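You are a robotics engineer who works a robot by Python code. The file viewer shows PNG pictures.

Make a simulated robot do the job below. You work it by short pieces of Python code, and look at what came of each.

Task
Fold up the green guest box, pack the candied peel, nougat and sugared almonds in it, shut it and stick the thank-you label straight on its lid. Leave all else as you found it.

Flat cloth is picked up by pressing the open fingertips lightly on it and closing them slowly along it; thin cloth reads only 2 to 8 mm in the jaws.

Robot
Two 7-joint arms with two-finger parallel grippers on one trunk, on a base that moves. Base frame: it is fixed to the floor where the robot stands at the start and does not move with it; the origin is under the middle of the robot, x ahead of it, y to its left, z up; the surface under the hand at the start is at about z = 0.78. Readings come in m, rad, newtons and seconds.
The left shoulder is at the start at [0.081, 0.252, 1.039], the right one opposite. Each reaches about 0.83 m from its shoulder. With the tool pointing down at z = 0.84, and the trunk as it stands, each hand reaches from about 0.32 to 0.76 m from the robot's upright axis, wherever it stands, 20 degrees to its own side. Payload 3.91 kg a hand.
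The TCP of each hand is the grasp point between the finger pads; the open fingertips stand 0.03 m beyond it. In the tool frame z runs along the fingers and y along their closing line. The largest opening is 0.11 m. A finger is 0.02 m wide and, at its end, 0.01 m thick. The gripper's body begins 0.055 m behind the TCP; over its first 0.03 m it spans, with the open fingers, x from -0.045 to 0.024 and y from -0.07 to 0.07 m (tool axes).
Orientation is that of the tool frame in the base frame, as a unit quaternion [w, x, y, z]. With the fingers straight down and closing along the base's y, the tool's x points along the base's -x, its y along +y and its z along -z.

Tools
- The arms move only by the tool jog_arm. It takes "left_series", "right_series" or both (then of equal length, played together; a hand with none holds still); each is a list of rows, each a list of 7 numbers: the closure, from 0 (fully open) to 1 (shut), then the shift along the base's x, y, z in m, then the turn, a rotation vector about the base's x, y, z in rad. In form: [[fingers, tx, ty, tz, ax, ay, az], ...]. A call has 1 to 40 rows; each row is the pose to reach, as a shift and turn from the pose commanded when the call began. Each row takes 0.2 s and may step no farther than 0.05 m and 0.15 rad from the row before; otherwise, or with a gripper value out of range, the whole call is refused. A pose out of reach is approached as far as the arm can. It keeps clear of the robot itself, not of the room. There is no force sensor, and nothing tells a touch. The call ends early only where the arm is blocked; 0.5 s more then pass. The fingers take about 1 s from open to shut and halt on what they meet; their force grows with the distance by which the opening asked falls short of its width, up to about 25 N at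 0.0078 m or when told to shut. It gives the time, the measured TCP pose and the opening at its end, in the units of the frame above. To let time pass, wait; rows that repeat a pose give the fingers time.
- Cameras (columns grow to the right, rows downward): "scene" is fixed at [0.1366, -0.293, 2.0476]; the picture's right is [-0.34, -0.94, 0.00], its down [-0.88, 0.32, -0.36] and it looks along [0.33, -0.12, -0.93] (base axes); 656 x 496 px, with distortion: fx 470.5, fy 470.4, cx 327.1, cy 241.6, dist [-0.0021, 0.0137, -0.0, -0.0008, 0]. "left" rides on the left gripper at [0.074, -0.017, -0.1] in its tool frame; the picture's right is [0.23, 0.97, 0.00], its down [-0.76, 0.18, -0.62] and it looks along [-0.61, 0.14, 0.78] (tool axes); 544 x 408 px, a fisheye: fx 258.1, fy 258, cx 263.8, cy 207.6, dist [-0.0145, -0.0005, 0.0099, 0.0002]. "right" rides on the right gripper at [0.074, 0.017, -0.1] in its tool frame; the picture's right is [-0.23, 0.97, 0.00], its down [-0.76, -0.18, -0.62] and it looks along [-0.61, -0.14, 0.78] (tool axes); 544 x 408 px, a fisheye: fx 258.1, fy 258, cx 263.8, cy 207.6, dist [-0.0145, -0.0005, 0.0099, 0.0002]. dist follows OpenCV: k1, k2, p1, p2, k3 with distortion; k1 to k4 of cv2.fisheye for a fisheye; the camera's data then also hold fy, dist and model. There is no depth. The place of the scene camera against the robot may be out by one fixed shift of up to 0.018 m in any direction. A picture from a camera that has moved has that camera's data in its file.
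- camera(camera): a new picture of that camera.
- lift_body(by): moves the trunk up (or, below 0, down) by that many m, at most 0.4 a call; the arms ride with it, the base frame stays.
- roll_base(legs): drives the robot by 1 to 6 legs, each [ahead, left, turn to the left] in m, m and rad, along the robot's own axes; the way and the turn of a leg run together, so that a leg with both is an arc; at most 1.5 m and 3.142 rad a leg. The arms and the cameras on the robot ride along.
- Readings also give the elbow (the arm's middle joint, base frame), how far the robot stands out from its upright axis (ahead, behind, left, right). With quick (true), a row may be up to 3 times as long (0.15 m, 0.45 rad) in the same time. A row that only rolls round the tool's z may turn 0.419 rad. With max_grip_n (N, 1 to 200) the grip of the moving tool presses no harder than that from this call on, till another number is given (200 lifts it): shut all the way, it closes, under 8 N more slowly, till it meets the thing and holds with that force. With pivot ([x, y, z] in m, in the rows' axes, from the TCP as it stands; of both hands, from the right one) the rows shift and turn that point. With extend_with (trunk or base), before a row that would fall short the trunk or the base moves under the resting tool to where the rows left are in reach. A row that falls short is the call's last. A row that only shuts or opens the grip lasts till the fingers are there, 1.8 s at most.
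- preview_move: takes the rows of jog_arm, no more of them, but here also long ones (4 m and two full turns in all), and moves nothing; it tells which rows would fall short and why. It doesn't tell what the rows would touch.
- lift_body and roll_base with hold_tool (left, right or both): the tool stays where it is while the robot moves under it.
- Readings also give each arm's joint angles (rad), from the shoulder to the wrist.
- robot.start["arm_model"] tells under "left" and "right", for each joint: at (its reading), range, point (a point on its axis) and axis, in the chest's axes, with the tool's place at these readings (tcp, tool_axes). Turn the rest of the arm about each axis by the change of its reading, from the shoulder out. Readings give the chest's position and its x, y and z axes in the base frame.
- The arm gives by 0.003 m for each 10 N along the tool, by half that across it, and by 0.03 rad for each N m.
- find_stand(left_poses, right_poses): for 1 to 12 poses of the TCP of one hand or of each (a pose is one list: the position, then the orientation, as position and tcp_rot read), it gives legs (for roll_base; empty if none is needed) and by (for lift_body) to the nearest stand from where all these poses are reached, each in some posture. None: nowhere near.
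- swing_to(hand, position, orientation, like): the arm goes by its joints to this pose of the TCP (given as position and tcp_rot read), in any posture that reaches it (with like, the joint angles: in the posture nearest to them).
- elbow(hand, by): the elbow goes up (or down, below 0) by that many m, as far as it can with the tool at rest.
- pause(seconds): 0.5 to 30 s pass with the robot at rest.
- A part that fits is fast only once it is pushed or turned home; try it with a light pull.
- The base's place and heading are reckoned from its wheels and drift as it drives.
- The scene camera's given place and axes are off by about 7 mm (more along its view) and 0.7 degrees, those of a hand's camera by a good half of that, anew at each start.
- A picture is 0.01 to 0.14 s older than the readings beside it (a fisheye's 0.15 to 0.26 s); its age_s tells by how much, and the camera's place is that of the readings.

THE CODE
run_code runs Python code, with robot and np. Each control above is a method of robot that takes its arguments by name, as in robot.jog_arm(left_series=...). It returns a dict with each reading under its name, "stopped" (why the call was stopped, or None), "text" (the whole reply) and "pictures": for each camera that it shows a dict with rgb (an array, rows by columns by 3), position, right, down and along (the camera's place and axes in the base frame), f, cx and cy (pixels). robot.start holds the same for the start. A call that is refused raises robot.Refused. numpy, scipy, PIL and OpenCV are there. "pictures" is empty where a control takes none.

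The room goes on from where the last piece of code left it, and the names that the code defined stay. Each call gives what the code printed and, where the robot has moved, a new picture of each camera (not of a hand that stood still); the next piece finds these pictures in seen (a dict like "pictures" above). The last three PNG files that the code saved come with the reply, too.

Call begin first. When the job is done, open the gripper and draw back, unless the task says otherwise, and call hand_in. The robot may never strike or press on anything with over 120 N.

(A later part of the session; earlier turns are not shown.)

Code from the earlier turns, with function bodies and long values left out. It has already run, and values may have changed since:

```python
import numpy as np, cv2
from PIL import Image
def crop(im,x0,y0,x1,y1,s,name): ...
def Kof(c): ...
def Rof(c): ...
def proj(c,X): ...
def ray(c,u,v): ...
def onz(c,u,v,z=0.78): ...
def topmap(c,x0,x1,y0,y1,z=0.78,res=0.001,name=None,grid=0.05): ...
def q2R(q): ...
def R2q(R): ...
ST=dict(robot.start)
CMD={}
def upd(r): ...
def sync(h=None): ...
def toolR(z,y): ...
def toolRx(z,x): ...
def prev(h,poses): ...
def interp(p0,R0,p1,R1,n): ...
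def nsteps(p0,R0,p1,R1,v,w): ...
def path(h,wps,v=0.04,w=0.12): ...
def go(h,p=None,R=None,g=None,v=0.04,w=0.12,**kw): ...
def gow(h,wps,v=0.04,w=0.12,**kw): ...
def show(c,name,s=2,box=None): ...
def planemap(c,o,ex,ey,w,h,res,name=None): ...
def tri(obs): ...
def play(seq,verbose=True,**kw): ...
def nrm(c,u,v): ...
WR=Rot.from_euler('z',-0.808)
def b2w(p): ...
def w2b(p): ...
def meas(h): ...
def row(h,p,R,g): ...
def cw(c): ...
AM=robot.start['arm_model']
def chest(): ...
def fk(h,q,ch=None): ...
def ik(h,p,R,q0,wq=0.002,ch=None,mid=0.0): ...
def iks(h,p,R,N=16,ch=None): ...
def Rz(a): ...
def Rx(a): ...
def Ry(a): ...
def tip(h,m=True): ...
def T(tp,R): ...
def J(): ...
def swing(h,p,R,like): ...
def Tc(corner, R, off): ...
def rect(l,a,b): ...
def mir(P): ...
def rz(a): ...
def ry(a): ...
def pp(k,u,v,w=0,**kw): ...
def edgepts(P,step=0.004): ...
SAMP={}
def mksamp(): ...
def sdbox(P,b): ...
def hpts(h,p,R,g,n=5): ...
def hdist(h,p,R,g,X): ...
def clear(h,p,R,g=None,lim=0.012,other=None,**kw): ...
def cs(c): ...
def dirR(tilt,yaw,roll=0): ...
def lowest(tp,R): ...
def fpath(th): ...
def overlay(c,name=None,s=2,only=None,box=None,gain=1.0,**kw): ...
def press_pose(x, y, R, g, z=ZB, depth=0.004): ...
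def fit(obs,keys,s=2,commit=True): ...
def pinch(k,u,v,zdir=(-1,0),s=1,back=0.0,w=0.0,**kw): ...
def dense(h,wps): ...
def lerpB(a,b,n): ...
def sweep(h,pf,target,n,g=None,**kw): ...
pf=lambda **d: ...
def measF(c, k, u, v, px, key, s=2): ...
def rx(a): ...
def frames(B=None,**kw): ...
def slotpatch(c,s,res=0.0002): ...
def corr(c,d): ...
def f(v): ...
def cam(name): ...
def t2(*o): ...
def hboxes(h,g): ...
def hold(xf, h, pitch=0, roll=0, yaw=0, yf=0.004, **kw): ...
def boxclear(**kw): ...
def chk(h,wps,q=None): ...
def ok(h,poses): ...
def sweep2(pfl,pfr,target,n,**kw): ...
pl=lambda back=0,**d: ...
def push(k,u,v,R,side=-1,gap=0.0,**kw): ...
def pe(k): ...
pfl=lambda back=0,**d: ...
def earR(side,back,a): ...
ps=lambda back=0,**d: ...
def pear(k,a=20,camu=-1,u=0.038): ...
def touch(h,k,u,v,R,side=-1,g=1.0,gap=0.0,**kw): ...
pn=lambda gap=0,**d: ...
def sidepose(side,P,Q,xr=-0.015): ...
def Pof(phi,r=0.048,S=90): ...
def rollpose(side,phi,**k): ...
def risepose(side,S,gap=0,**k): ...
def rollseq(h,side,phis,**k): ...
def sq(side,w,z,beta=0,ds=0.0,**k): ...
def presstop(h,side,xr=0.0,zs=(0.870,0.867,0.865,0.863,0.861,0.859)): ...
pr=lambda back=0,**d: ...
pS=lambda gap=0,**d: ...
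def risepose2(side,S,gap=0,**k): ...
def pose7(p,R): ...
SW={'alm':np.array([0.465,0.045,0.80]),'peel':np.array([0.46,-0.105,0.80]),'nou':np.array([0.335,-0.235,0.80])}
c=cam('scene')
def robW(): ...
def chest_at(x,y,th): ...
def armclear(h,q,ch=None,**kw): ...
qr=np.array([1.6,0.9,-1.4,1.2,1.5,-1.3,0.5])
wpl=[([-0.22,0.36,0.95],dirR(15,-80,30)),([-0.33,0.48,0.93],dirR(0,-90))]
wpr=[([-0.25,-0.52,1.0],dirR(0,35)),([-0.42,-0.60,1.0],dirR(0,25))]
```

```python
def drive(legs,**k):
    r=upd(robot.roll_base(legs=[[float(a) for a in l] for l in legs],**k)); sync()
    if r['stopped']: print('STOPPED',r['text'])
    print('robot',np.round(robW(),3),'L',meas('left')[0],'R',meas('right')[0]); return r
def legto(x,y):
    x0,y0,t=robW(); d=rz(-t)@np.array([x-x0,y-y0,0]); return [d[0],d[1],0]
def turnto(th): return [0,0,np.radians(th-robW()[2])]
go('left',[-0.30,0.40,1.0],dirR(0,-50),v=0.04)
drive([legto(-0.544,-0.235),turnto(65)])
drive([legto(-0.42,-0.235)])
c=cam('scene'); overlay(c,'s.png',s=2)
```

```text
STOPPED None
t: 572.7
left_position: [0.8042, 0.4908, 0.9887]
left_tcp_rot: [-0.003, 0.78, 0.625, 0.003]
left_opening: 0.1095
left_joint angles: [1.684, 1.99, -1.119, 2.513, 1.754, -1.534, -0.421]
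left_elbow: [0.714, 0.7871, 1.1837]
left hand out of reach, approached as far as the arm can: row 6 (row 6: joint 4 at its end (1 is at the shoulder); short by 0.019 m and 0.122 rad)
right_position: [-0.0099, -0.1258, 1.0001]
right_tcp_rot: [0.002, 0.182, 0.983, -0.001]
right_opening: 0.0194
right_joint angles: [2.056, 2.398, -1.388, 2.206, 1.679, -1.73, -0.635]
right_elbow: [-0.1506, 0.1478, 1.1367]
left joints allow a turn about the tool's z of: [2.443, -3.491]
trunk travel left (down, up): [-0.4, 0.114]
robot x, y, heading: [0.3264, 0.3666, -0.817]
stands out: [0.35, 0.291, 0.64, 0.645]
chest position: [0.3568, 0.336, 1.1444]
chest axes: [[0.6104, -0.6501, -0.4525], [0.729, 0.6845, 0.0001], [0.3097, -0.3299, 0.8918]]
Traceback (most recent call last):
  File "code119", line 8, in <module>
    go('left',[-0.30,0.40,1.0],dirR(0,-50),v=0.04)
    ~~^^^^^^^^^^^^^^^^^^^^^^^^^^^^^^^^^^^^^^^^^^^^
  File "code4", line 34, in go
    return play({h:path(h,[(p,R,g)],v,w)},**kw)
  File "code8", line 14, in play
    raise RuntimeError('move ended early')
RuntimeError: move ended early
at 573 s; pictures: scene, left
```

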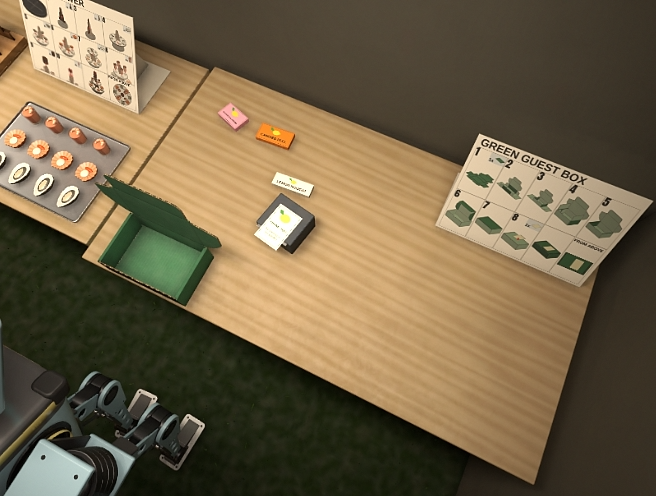

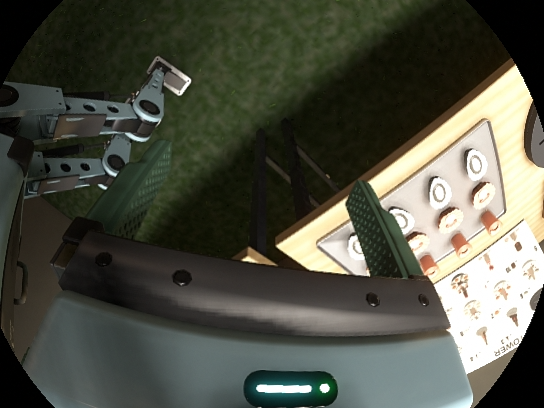

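```python
def sgo(h,wps,**k):
    cur=CMD[h]; full=[]
    for w in wps:
        w=(list(w)+[None,None])[:3]; cur=(cur[0] if w[0] is None else np.array(w[0],float),cur[1] if w[1] is None else w[1]); full.append(cur)
    if not ok(h,full): raise RuntimeError('preview failed')
    return gow(h,wps,**k)
sgo('left',[([-0.20,0.42,0.98],dirR(0,-40))],v=0.04)
drive([legto(-0.544,-0.235),turnto(65)])
drive([legto(-0.42,-0.235)])
c=cam('scene'); overlay(c,'s.png',s=2)
```

```text
left at [-0.2005  0.4208  0.98  ] err mm [-0.5  0.8  0. ] ang [-0.006 -0.     0.002] open 0.1095
robot [-0.548 -0.228 64.63 ] L [-0.7967  0.2691  0.98  ] R [ 0.0375 -0.359   1.0013]
robot [-0.42  -0.238 64.63 ] L [-0.6711  0.2624  0.9803] R [ 0.1642 -0.3668  0.9997]
at 581 s; pictures: scene, right, left, s.png
```

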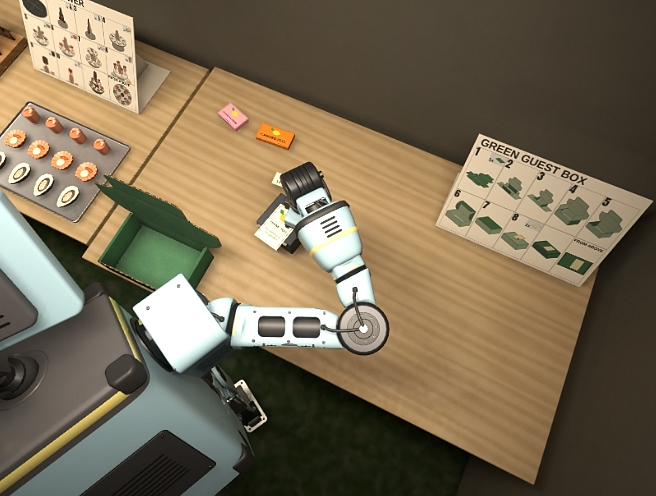

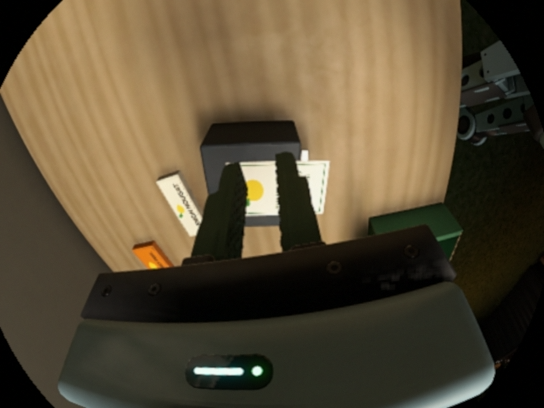

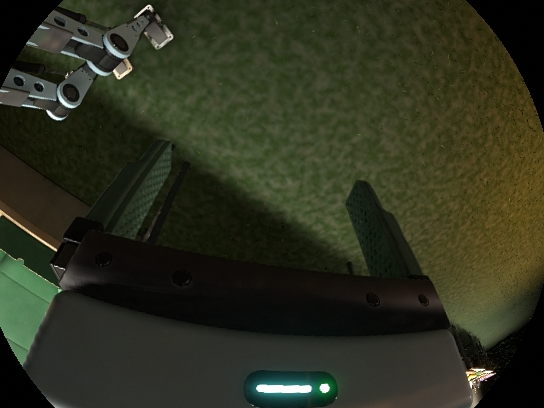

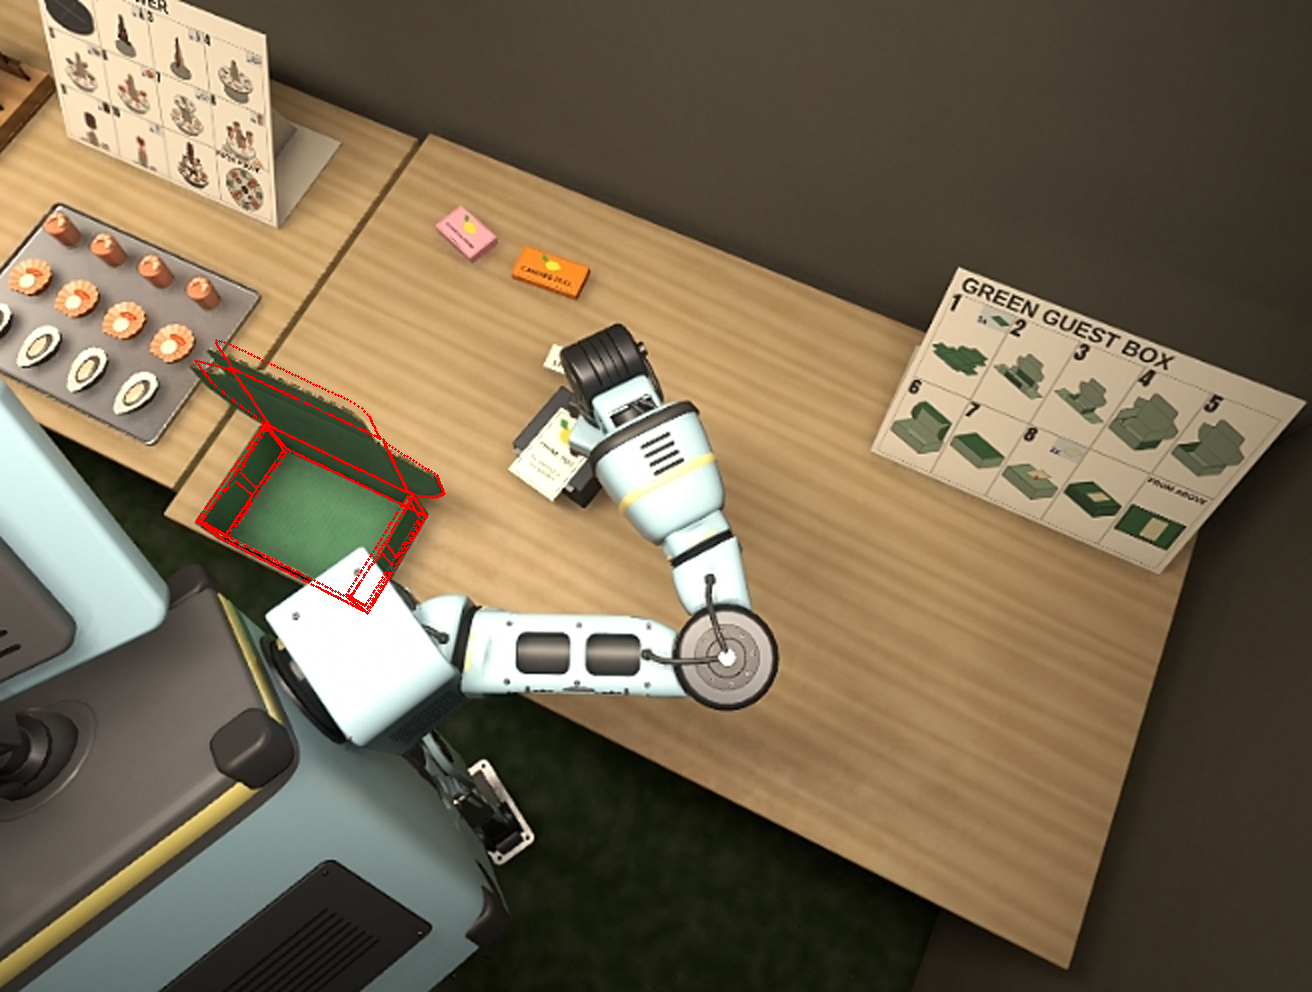

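```python
sgo('right',[([0.08,-0.50,0.96],Ry(45)*dirR(0,100))],v=0.04)
c2=cam('right'); im=cv2.resize(np.clip((c2['rgb']/255.)**0.55*255,0,255).astype(np.uint8),None,fx=2,fy=2,interpolation=cv2.INTER_CUBIC); Image.fromarray(im).save('a.png')
print(c2['position'])
```

```text
right at [ 0.0796 -0.5002  0.9607] err mm [-0.4 -0.2  0.7] ang [ 0.004  0.    -0.   ] open 0.0194
[ 0.147  -0.577   1.0393]
at 583 s; pictures: scene, right, a.png
```

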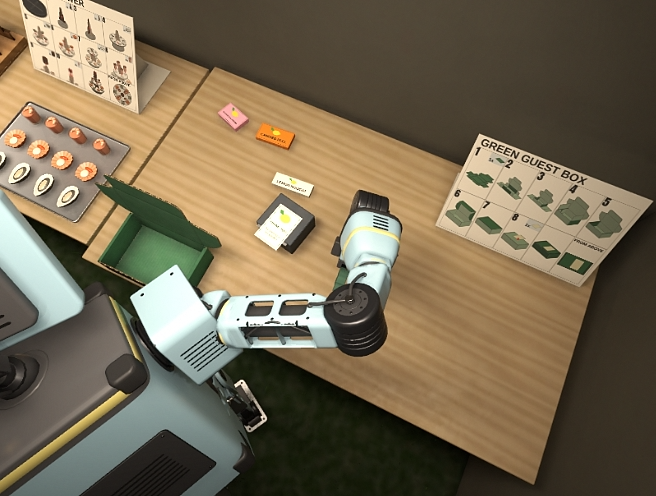

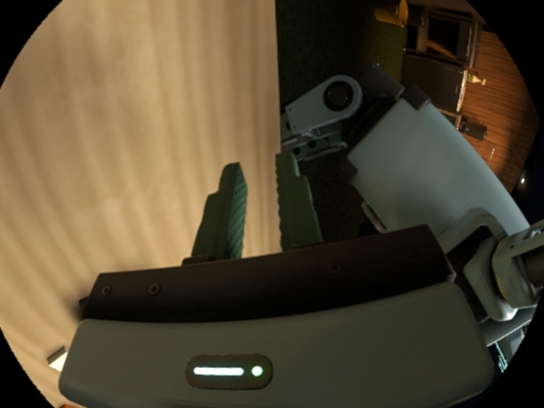

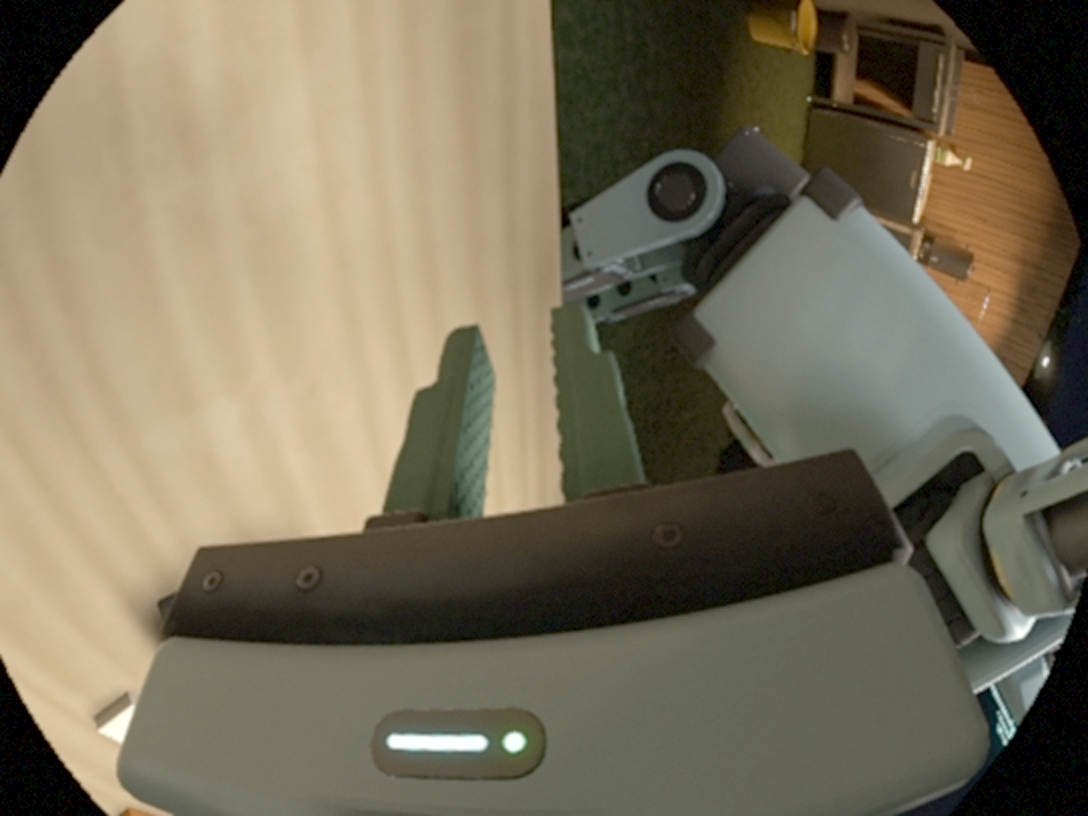

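```python
sc=cam('scene')
Xr=t2((c2,828,172,2),(sc,495,925,2))
x0,y0,t0=robW(); rel=lambda X:rz(-t0)@(X-[x0,y0,0])
print('rear bottom rel',rel(Xr))
# front bottom corner: on the same side plane
n=rz(t0)@[0,1,0]
for nm,(u,v) in dict(front=(682,338),hip=(680,190),thigh=(575,225)).items():
    r=ray(c2,u/2,v/2); t=(Xr-c2['position'])@n/(r@n); X=c2['position']+t*r; print(nm,X,rel(X))
print('edge',[onz(c2,u/2,v/2,0.78) for u,v in((552,20),(558,150),(562,280))])
```

```text
[-0.3675 -0.4997  0.9194] [array([ 0. , -0.4]), array([-0.3, -0.2])]
rear bottom rel [-0.2144 -0.16    0.9194]
front [-0.2771 -0.309   0.8219] [-0.0033 -0.16    0.8219]
hip [-0.3422 -0.4462  0.7689] [-0.1552 -0.16    0.7689]
thigh [-0.3128 -0.3843  0.6446] [-0.0866 -0.16    0.6446]
edge [array([-0.1376, -0.6133,  0.78  ]), array([-0.138 , -0.5144,  0.78  ]), array([-0.1381, -0.4074,  0.78  ])]
at 583 s; pictures: none, as the robot has not moved
```

```python
sgo('right',[([0.16,-0.42,1.0],dirR(0,90))],v=0.04)
drive([legto(-0.33,-0.232)])
sgo('right',[([0.38,-0.30,0.95],dirR(0,90),0.0)],v=0.04)
ca=cam('right'); show(ca,'a.png',2)
sgo('right',[([0.42,-0.12,0.93],dirR(5,90),0.0)],v=0.04)
cb=cam('right'); show(cb,'b.png',2)
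print(ST['right_joint angles'],b2w(ST['right_elbow']),armclear('right',ST['right_joint angles']))
```

```text
right at [ 0.1606 -0.4192  0.9996] err mm [ 0.6  0.8 -0.4] ang [ 0.001 -0.003  0.002] open 0.0194
robot [-0.332 -0.234 64.458] L [-0.5832  0.2657  0.9797] R [ 0.2471 -0.414   1.0003]
right at [ 0.3795 -0.3004  0.9492] err mm [-0.5 -0.4 -0.8] ang [-0.004  0.001 -0.   ] open 0.11
right at [ 0.4196 -0.1184  0.9303] err mm [-0.4  1.6  0.3] ang [-0.007  0.    -0.   ] open 0.11
[1.712, 1.534, -1.286, 1.45, 1.607, -1.459, -0.527] [ 0.2401 -0.3826  1.1334] [0.137, 0.249, 0.323]
at 590 s; pictures: scene, right, left, a.png, b.png
```

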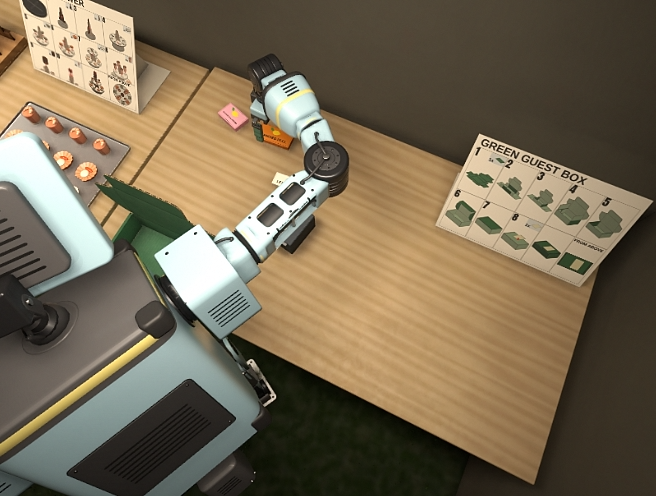

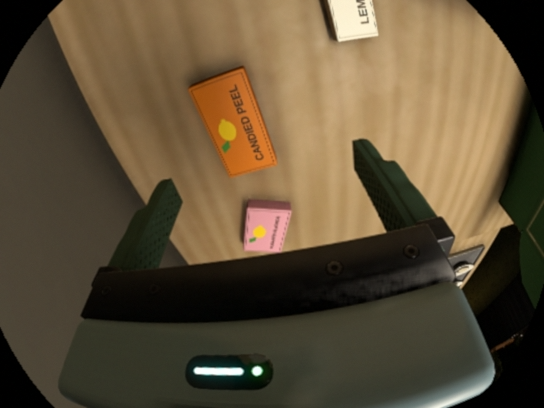

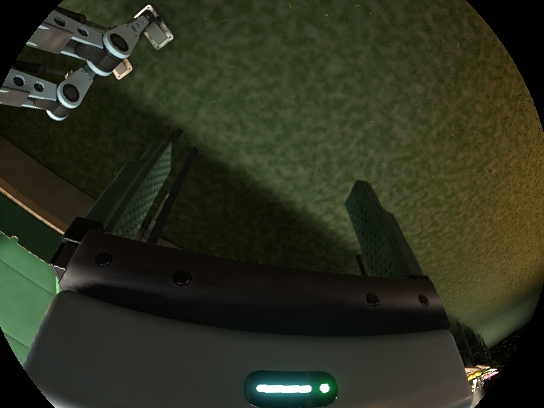

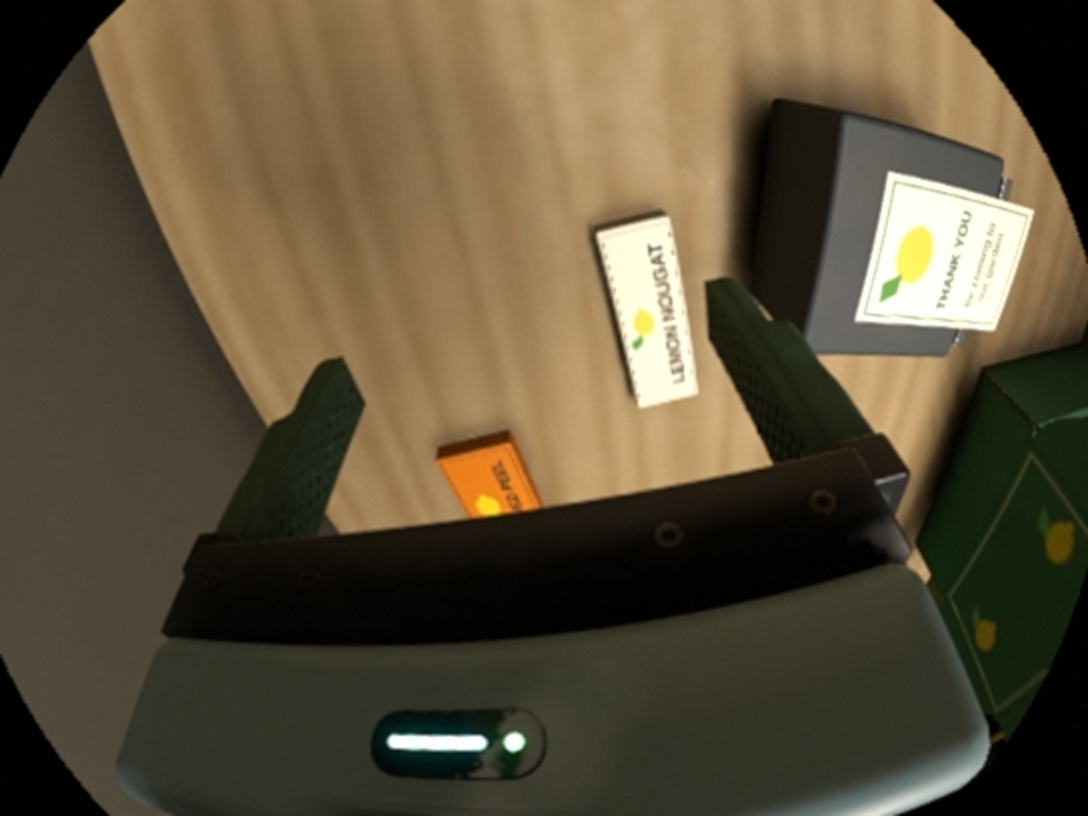

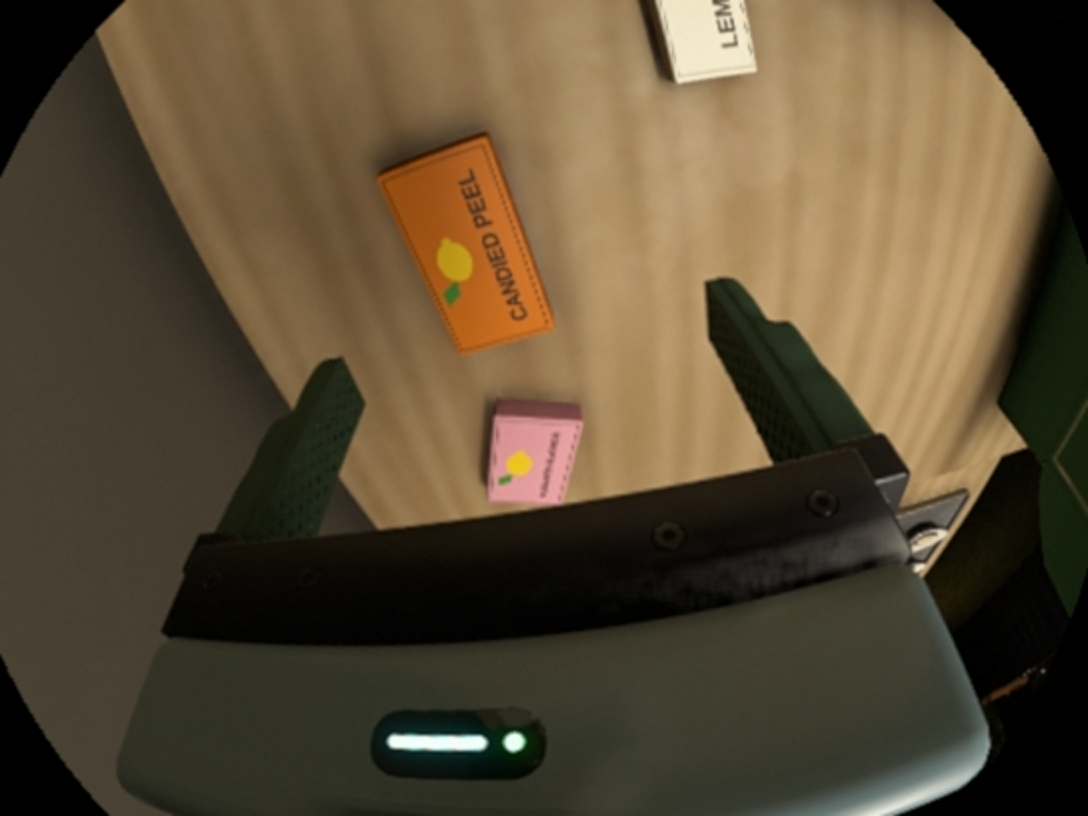

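```python
sgo('right',[([0.45,0.0,0.91],dirR(15,80),0.0)],v=0.04)
cc=cam('right'); show(cc,'c.png',2)
t2((ca,437,458,2),(cb,377,180,2)); t2((ca,515,442,2),(cb,487,136,2))
t2((ca,640,407,2),(cb,676,83,2)); t2((ca,697,394,2),(cb,756,70,2))
print(armclear('right',ST['right_joint angles']))
```

```text
right at [ 0.4502 -0.0008  0.91  ] err mm [ 0.2 -0.8  0. ] ang [-0.003  0.002  0.003] open 0.11
[ 0.4794 -0.151   0.7912] [array([-0.8,  0.2]), array([ 1.3, -0.3])]
[ 0.4226 -0.1571  0.7951] [array([-1.9,  0.1]), array([ 2.9, -0.3])]
[ 0.3366 -0.1654  0.7919] [array([-1.3, -0.3]), array([1.9, 0.3])]
[ 0.2984 -0.1691  0.7938] [array([-1.1, -0.4]), array([1.6, 0.4])]
[0.111, 0.209, 0.346]
at 591 s; pictures: scene, right, c.png
```

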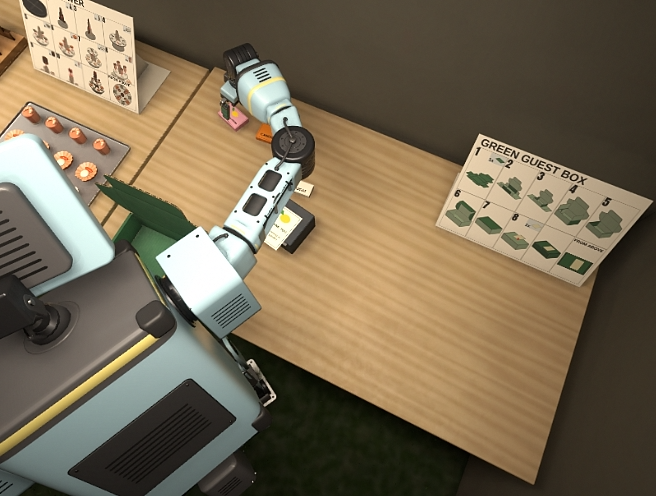

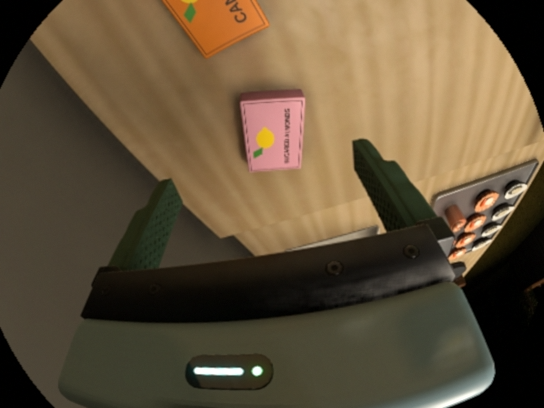

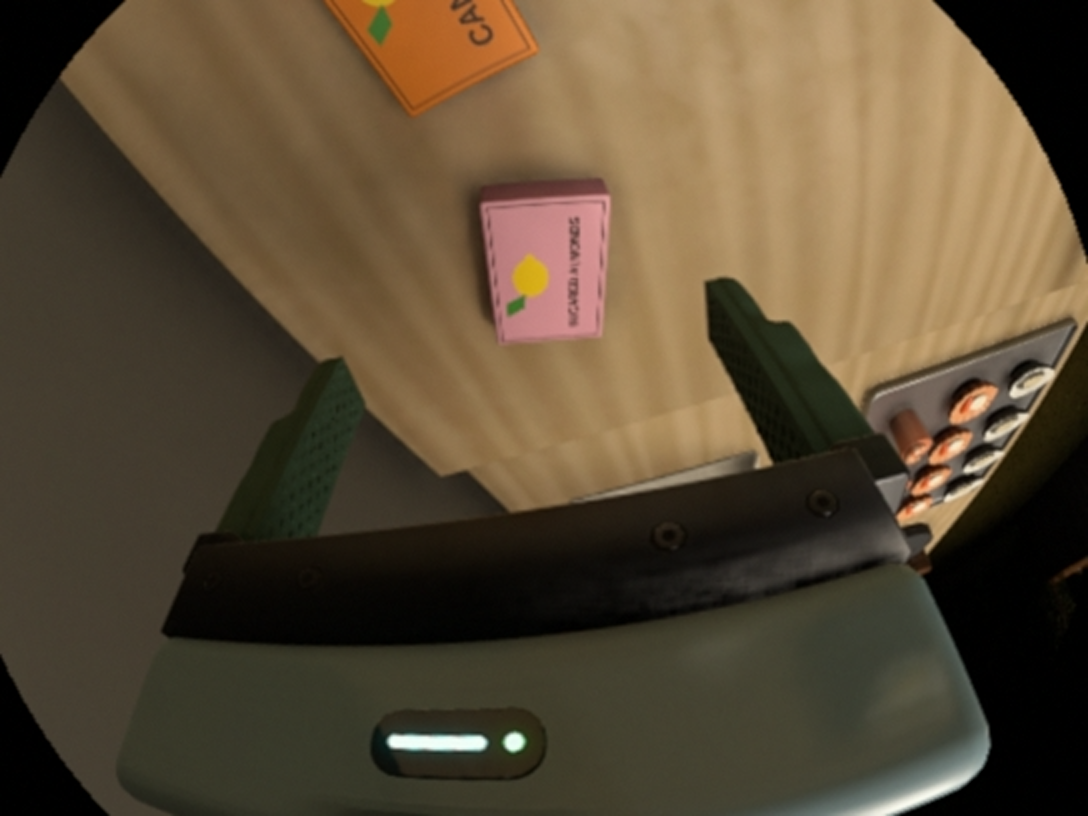

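```python
t2((cb,462,355,2),(cc,412,116,2)); t2((cb,554,327,2),(cc,539,50,2))
t2((cb,494,416,2),(cc,480,201,2)); t2((cb,582,420,2),(cc,610,195,2)); t2((cb,488,500,2),(cc,501,344,2)); t2((cb,564,504,2),(cc,602,336,2))
def rect(c,px,z,s=2):
    P=np.array([onz(c,(u+.5)/s-.5,(v+.5)/s-.5,z) for u,v in px]); e=np.roll(P,-1,0)-P
    L=np.linalg.norm(e,axis=1); d=(e[1]-e[3]); yaw=np.degrees(np.arctan2(d[1],d[0]))
    print('centre',P.mean(0),'sides',np.round(L,4),'dir of side 1',round(yaw,1)); return P.mean(0),yaw
rect(cb,[(377,180),(487,136),(554,327),(462,355)],0.798)
rect(ca,[(596,232),(668,214),(697,394),(640,407)],0.798)
rect(cc,[(480,201),(610,195),(602,336),(501,344)],0.80)
# heights from the side faces
def hgt(c,top,bot):
    B=onz(c,(bot[0]+.5)/2-.5,(bot[1]+.5)/2-.5,0.78); r=ray(c,(top[0]+.5)/2-.5,(top[1]+.5)/2-.5); t=(B-c['position'])[:2]@r[:2]/(r[:2]@r[:2]); return c['position'][2]+t*r[2]-0.78
print(hgt(ca,(515,442),(510,431)),hgt(cb,(582,420),(579,404)),hgt(cc,(610,195),(603,179)))
t2((cb,582,420,2),(cc,610,195,2));t2((cb,579,404,2),(cc,603,179,2));
```

```text
[ 0.4691 -0.0464  0.7981] [array([ 0.7, -0.3]), array([-1. ,  0.5])]
[ 0.4164 -0.05    0.7952] [array([ 1.3, -0.1]), array([-1.8,  0.4])]
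[ 0.4626 -0.0015  0.8019] [array([ 1.3, -0.3]), array([-1.7,  0.8])]
[0.4126 0.0194 0.7975] [array([1.3, 0. ]), array([-1.8,  0.2])]
[0.493  0.0864 0.7933] [array([ 0.8, -0.3]), array([-1. ,  0.6])]
[0.4394 0.0974 0.7996] [array([ 0.3, -0. ]), array([-0.4,  0.1])]
centre [ 0.4477 -0.1022  0.798 ] sides [0.0539 0.1063 0.0528 0.1067] dir of side 1 94.2
centre [ 0.3212 -0.2298  0.798 ] sides [0.0388 0.1194 0.0376 0.1183] dir of side 1 94.2
centre [0.4501 0.0487 0.8   ] sides [0.0539 0.0835 0.0529 0.0851] dir of side 1 70.9
0.011354738533863595 0.014987116616313578 0.015824642460059657
[0.4126 0.0194 0.7975] [array([1.3, 0. ]), array([-1.8,  0.2])]
[0.413  0.0183 0.7838] [array([1.3, 0. ]), array([-1.8,  0.2])]
at 591 s; pictures: none, as the robot has not moved
```

```python
def drawbox(c,ctr,yaw,L,Wd,z,name,s=2):
    im=cv2.resize(c['rgb'],None,fx=s,fy=s,interpolation=cv2.INTER_CUBIC)
    e=edgepts(np.array([[-L/2,-Wd/2],[L/2,-Wd/2],[L/2,Wd/2],[-L/2,Wd/2]]),0.003)
    X=np.c_[e,np.zeros(len(e))]@rz(yaw).T+[ctr[0],ctr[1],z]
    for u,v in (proj(c,X)+.5)*s-.5: cv2.circle(im,(int(round(u)),int(round(v))),1,(0,0,255),-1)
    Image.fromarray(im).save(name)
P=np.array([0.4477,-0.1022]); R=dirR(0,94.2)
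sgo('right',[(T([*P,0.86],R),R,1-0.085/0.11),(T([*P,0.815],R),R)],v=0.03)
c=cam('right'); drawbox(c,P,94.2,0.107,0.0535,0.796,'a.png')
```

```text
right at [ 0.4475 -0.1031  0.8459] err mm [-0.2 -0.9  0.9] ang [ 0.004 -0.001 -0.002] open 0.085
at 592 s; pictures: scene, right, a.png
```

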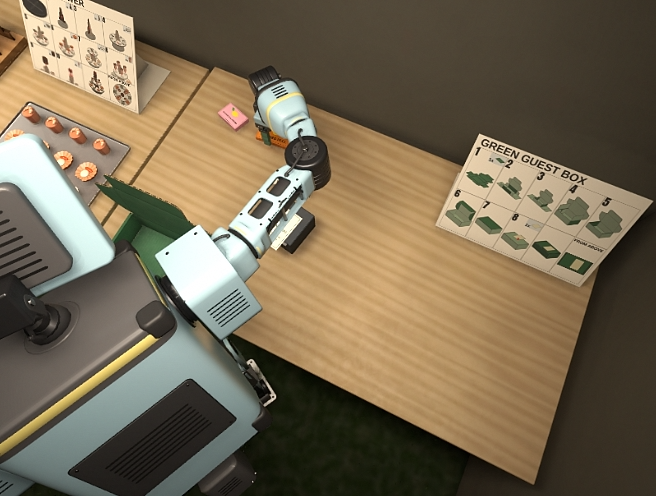

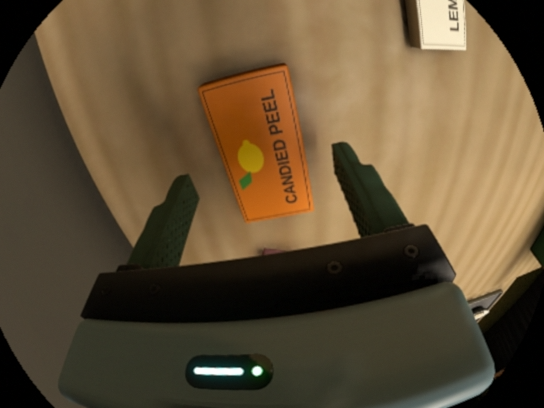

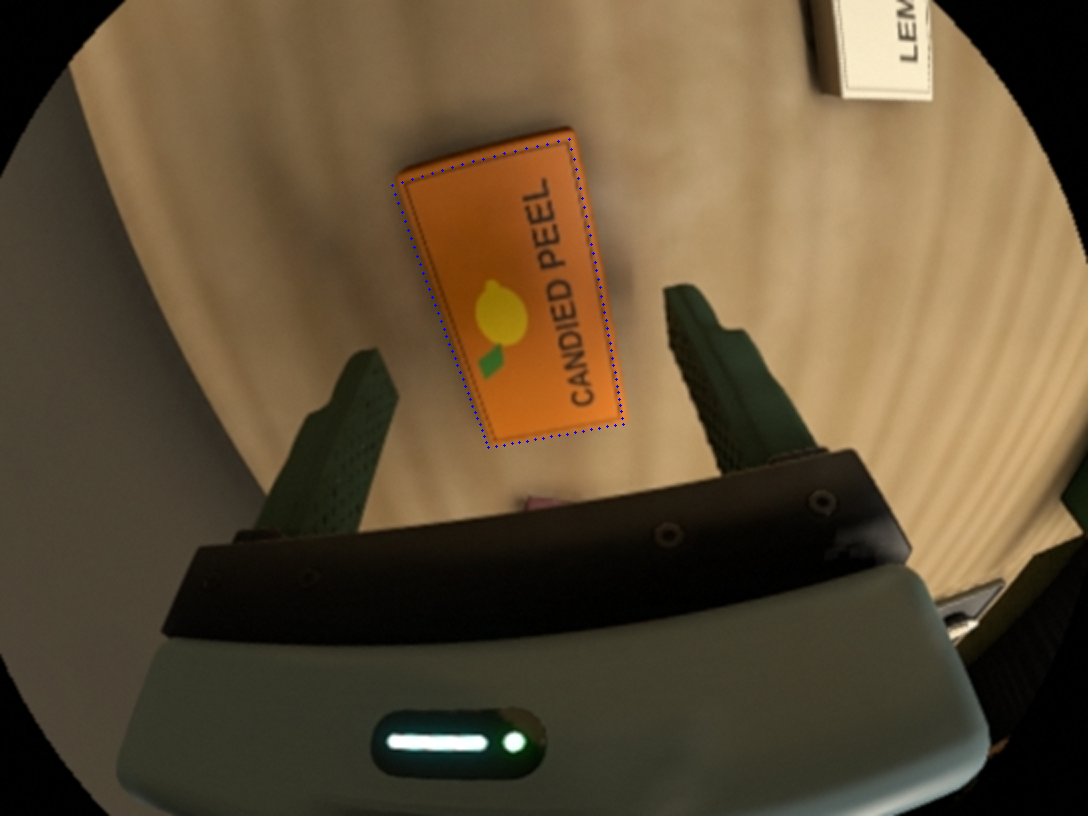

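```python
P=np.array([0.4468,-0.1032])
go('right',T([*P,0.7835],R),v=0.012)
play({'right':[(*CMD['right'],1.0)]*2},max_grip_n=12)
print(tip('right')); HELD=dict(z=tip('right')[2],w=ST['right_opening'])
go('right',T([*P,0.83],R),v=0.02)
c=cam('right'); show(c,'a.png',2)
```

```text
right at [ 0.4454 -0.1022  0.8121] err mm [-1.4  1.  -1.4] ang [ 0.004 -0.001 -0.002] open 0.085
right at [ 0.4453 -0.1022  0.8122] err mm [-1.5  1.  -1.3] ang [ 0.004 -0.001 -0.002] open 0.0548
[ 0.4453 -0.1021  0.7822]
right at [ 0.4472 -0.1038  0.8596] err mm [ 0.4 -0.6 -0.4] ang [ 0.002  0.006 -0.002] open 0.0334
at 598 s; pictures: scene, right, a.png
```

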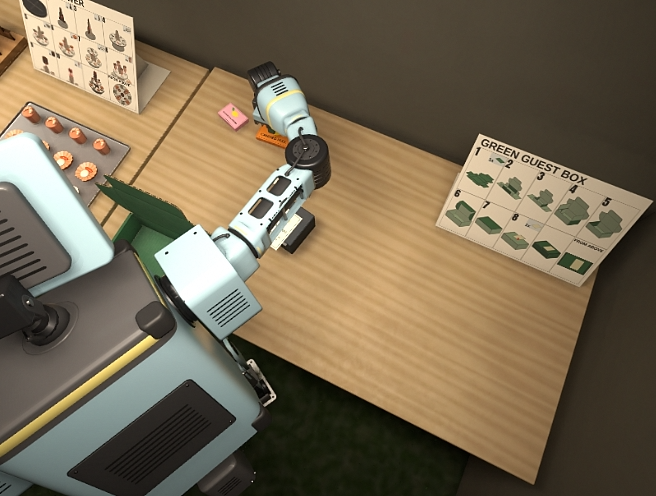

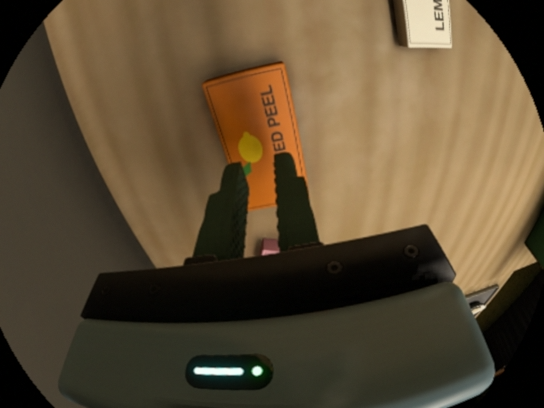

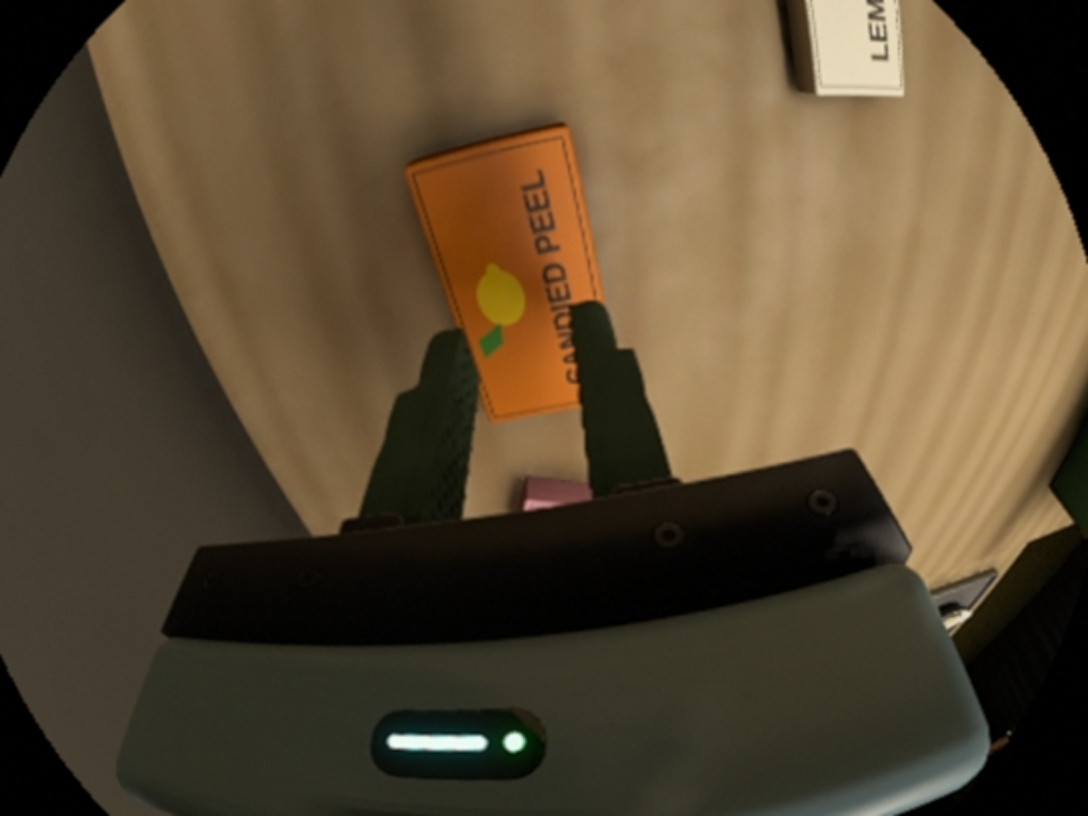

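```python
play({'right':[(*CMD['right'],1-0.08/0.11)]*3},max_grip_n=200)
c=cam('right'); drawbox(c,P,94.2,0.108,0.054,0.796,'a.png')
go('right',T([*P,0.7845],R),v=0.012)
for w in (0.060,0.052,0.048):
    play({'right':[(*CMD['right'],1-w/0.11)]*3})
print(tip('right'))
c=cam('right'); show(c,'b.png',2)
```

```text
right at [ 0.4472 -0.1036  0.8596] err mm [ 0.4 -0.4 -0.4] ang [ 0.002  0.006 -0.002] open 0.0801
right at [ 0.4462 -0.1021  0.8142] err mm [-0.6  1.1 -0.3] ang [ 0.002  0.006 -0.002] open 0.0801
right at [ 0.4462 -0.1022  0.8143] err mm [-0.6  1.  -0.2] ang [ 0.002  0.006 -0.002] open 0.06
right at [ 0.4462 -0.1022  0.8143] err mm [-0.6  1.  -0.2] ang [ 0.002  0.006 -0.002] open 0.0547
right at [ 0.4462 -0.1022  0.8143] err mm [-0.6  1.  -0.2] ang [ 0.002  0.006 -0.002] open 0.0545
[ 0.446  -0.1022  0.7843]
at 604 s; pictures: scene, right, a.png, b.png
```

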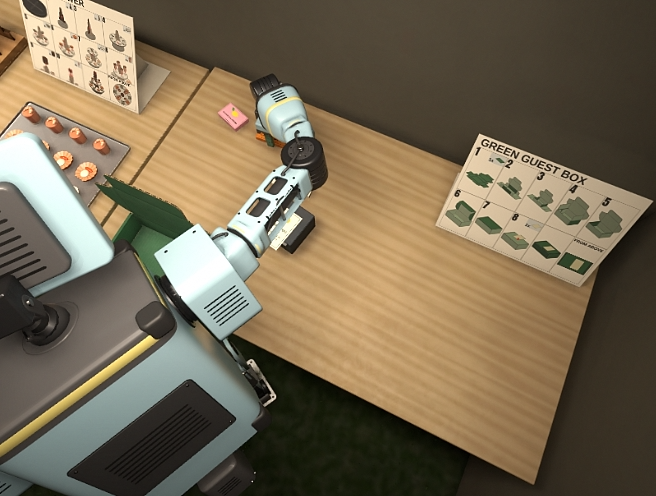

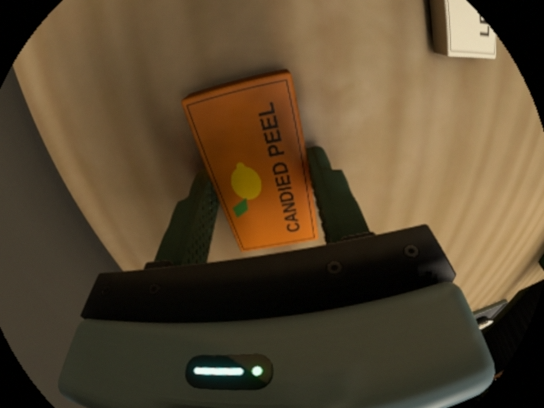

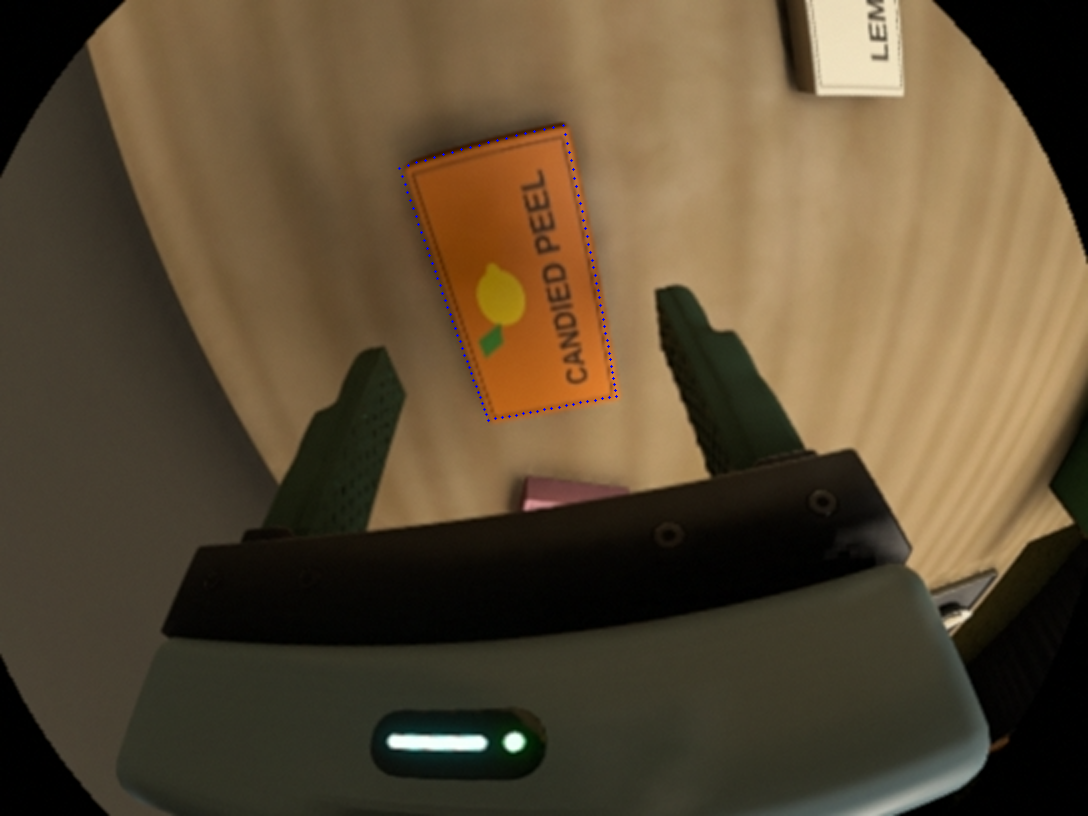

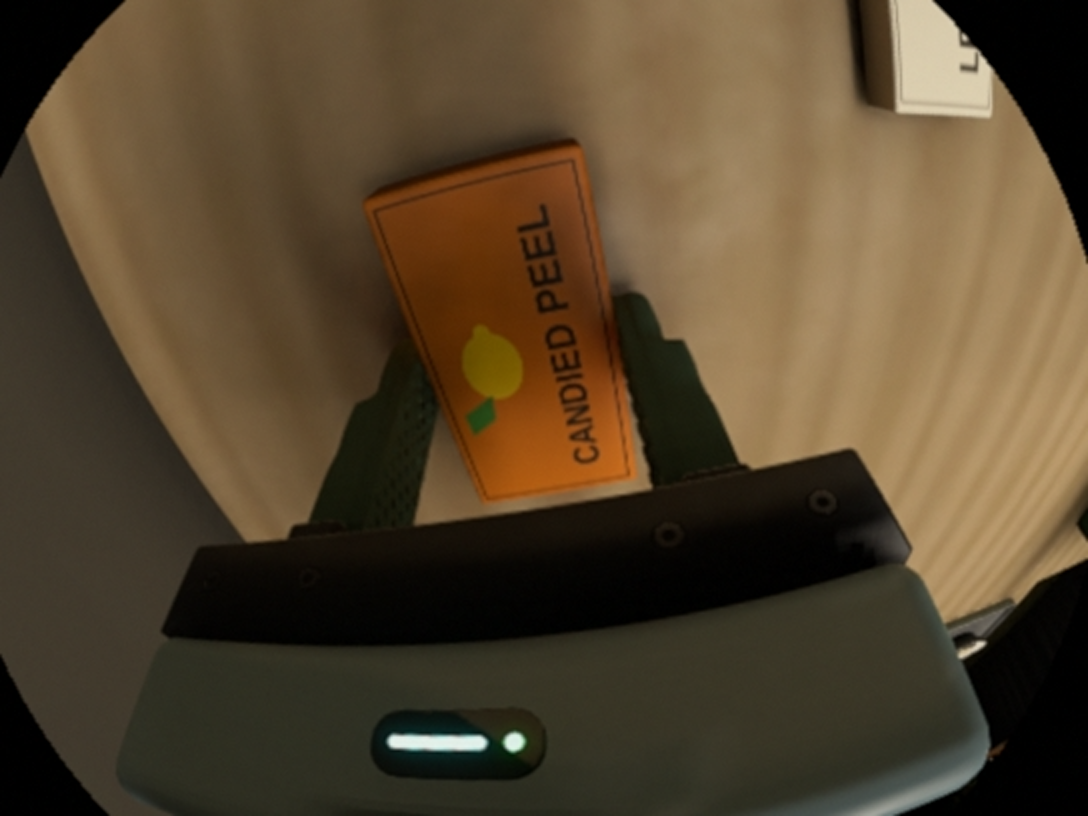

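```python
HELD=dict(z=tip('right')[2],w=ST['right_opening'])
go('right',T([*P,0.795],R),v=0.005); upd(robot.pause(seconds=1.0)); print(ST['right_opening'])
c=cam('right'); show(c,'a.png',2)
if ST['right_opening']>0.053:
    go('right',T([*P,0.83],R),v=0.015); c=cam('right'); show(c,'b.png',2)
```

```text
right at [ 0.446  -0.1035  0.8243] err mm [-0.8 -0.3 -0.7] ang [ 0.002  0.006 -0.002] open 0.0545
0.0545
right at [ 0.4468 -0.1028  0.8604] err mm [-0.   0.4  0.4] ang [ 0.002  0.006 -0.002] open 0.0545
at 607 s; pictures: scene, right, a.png, b.png
```

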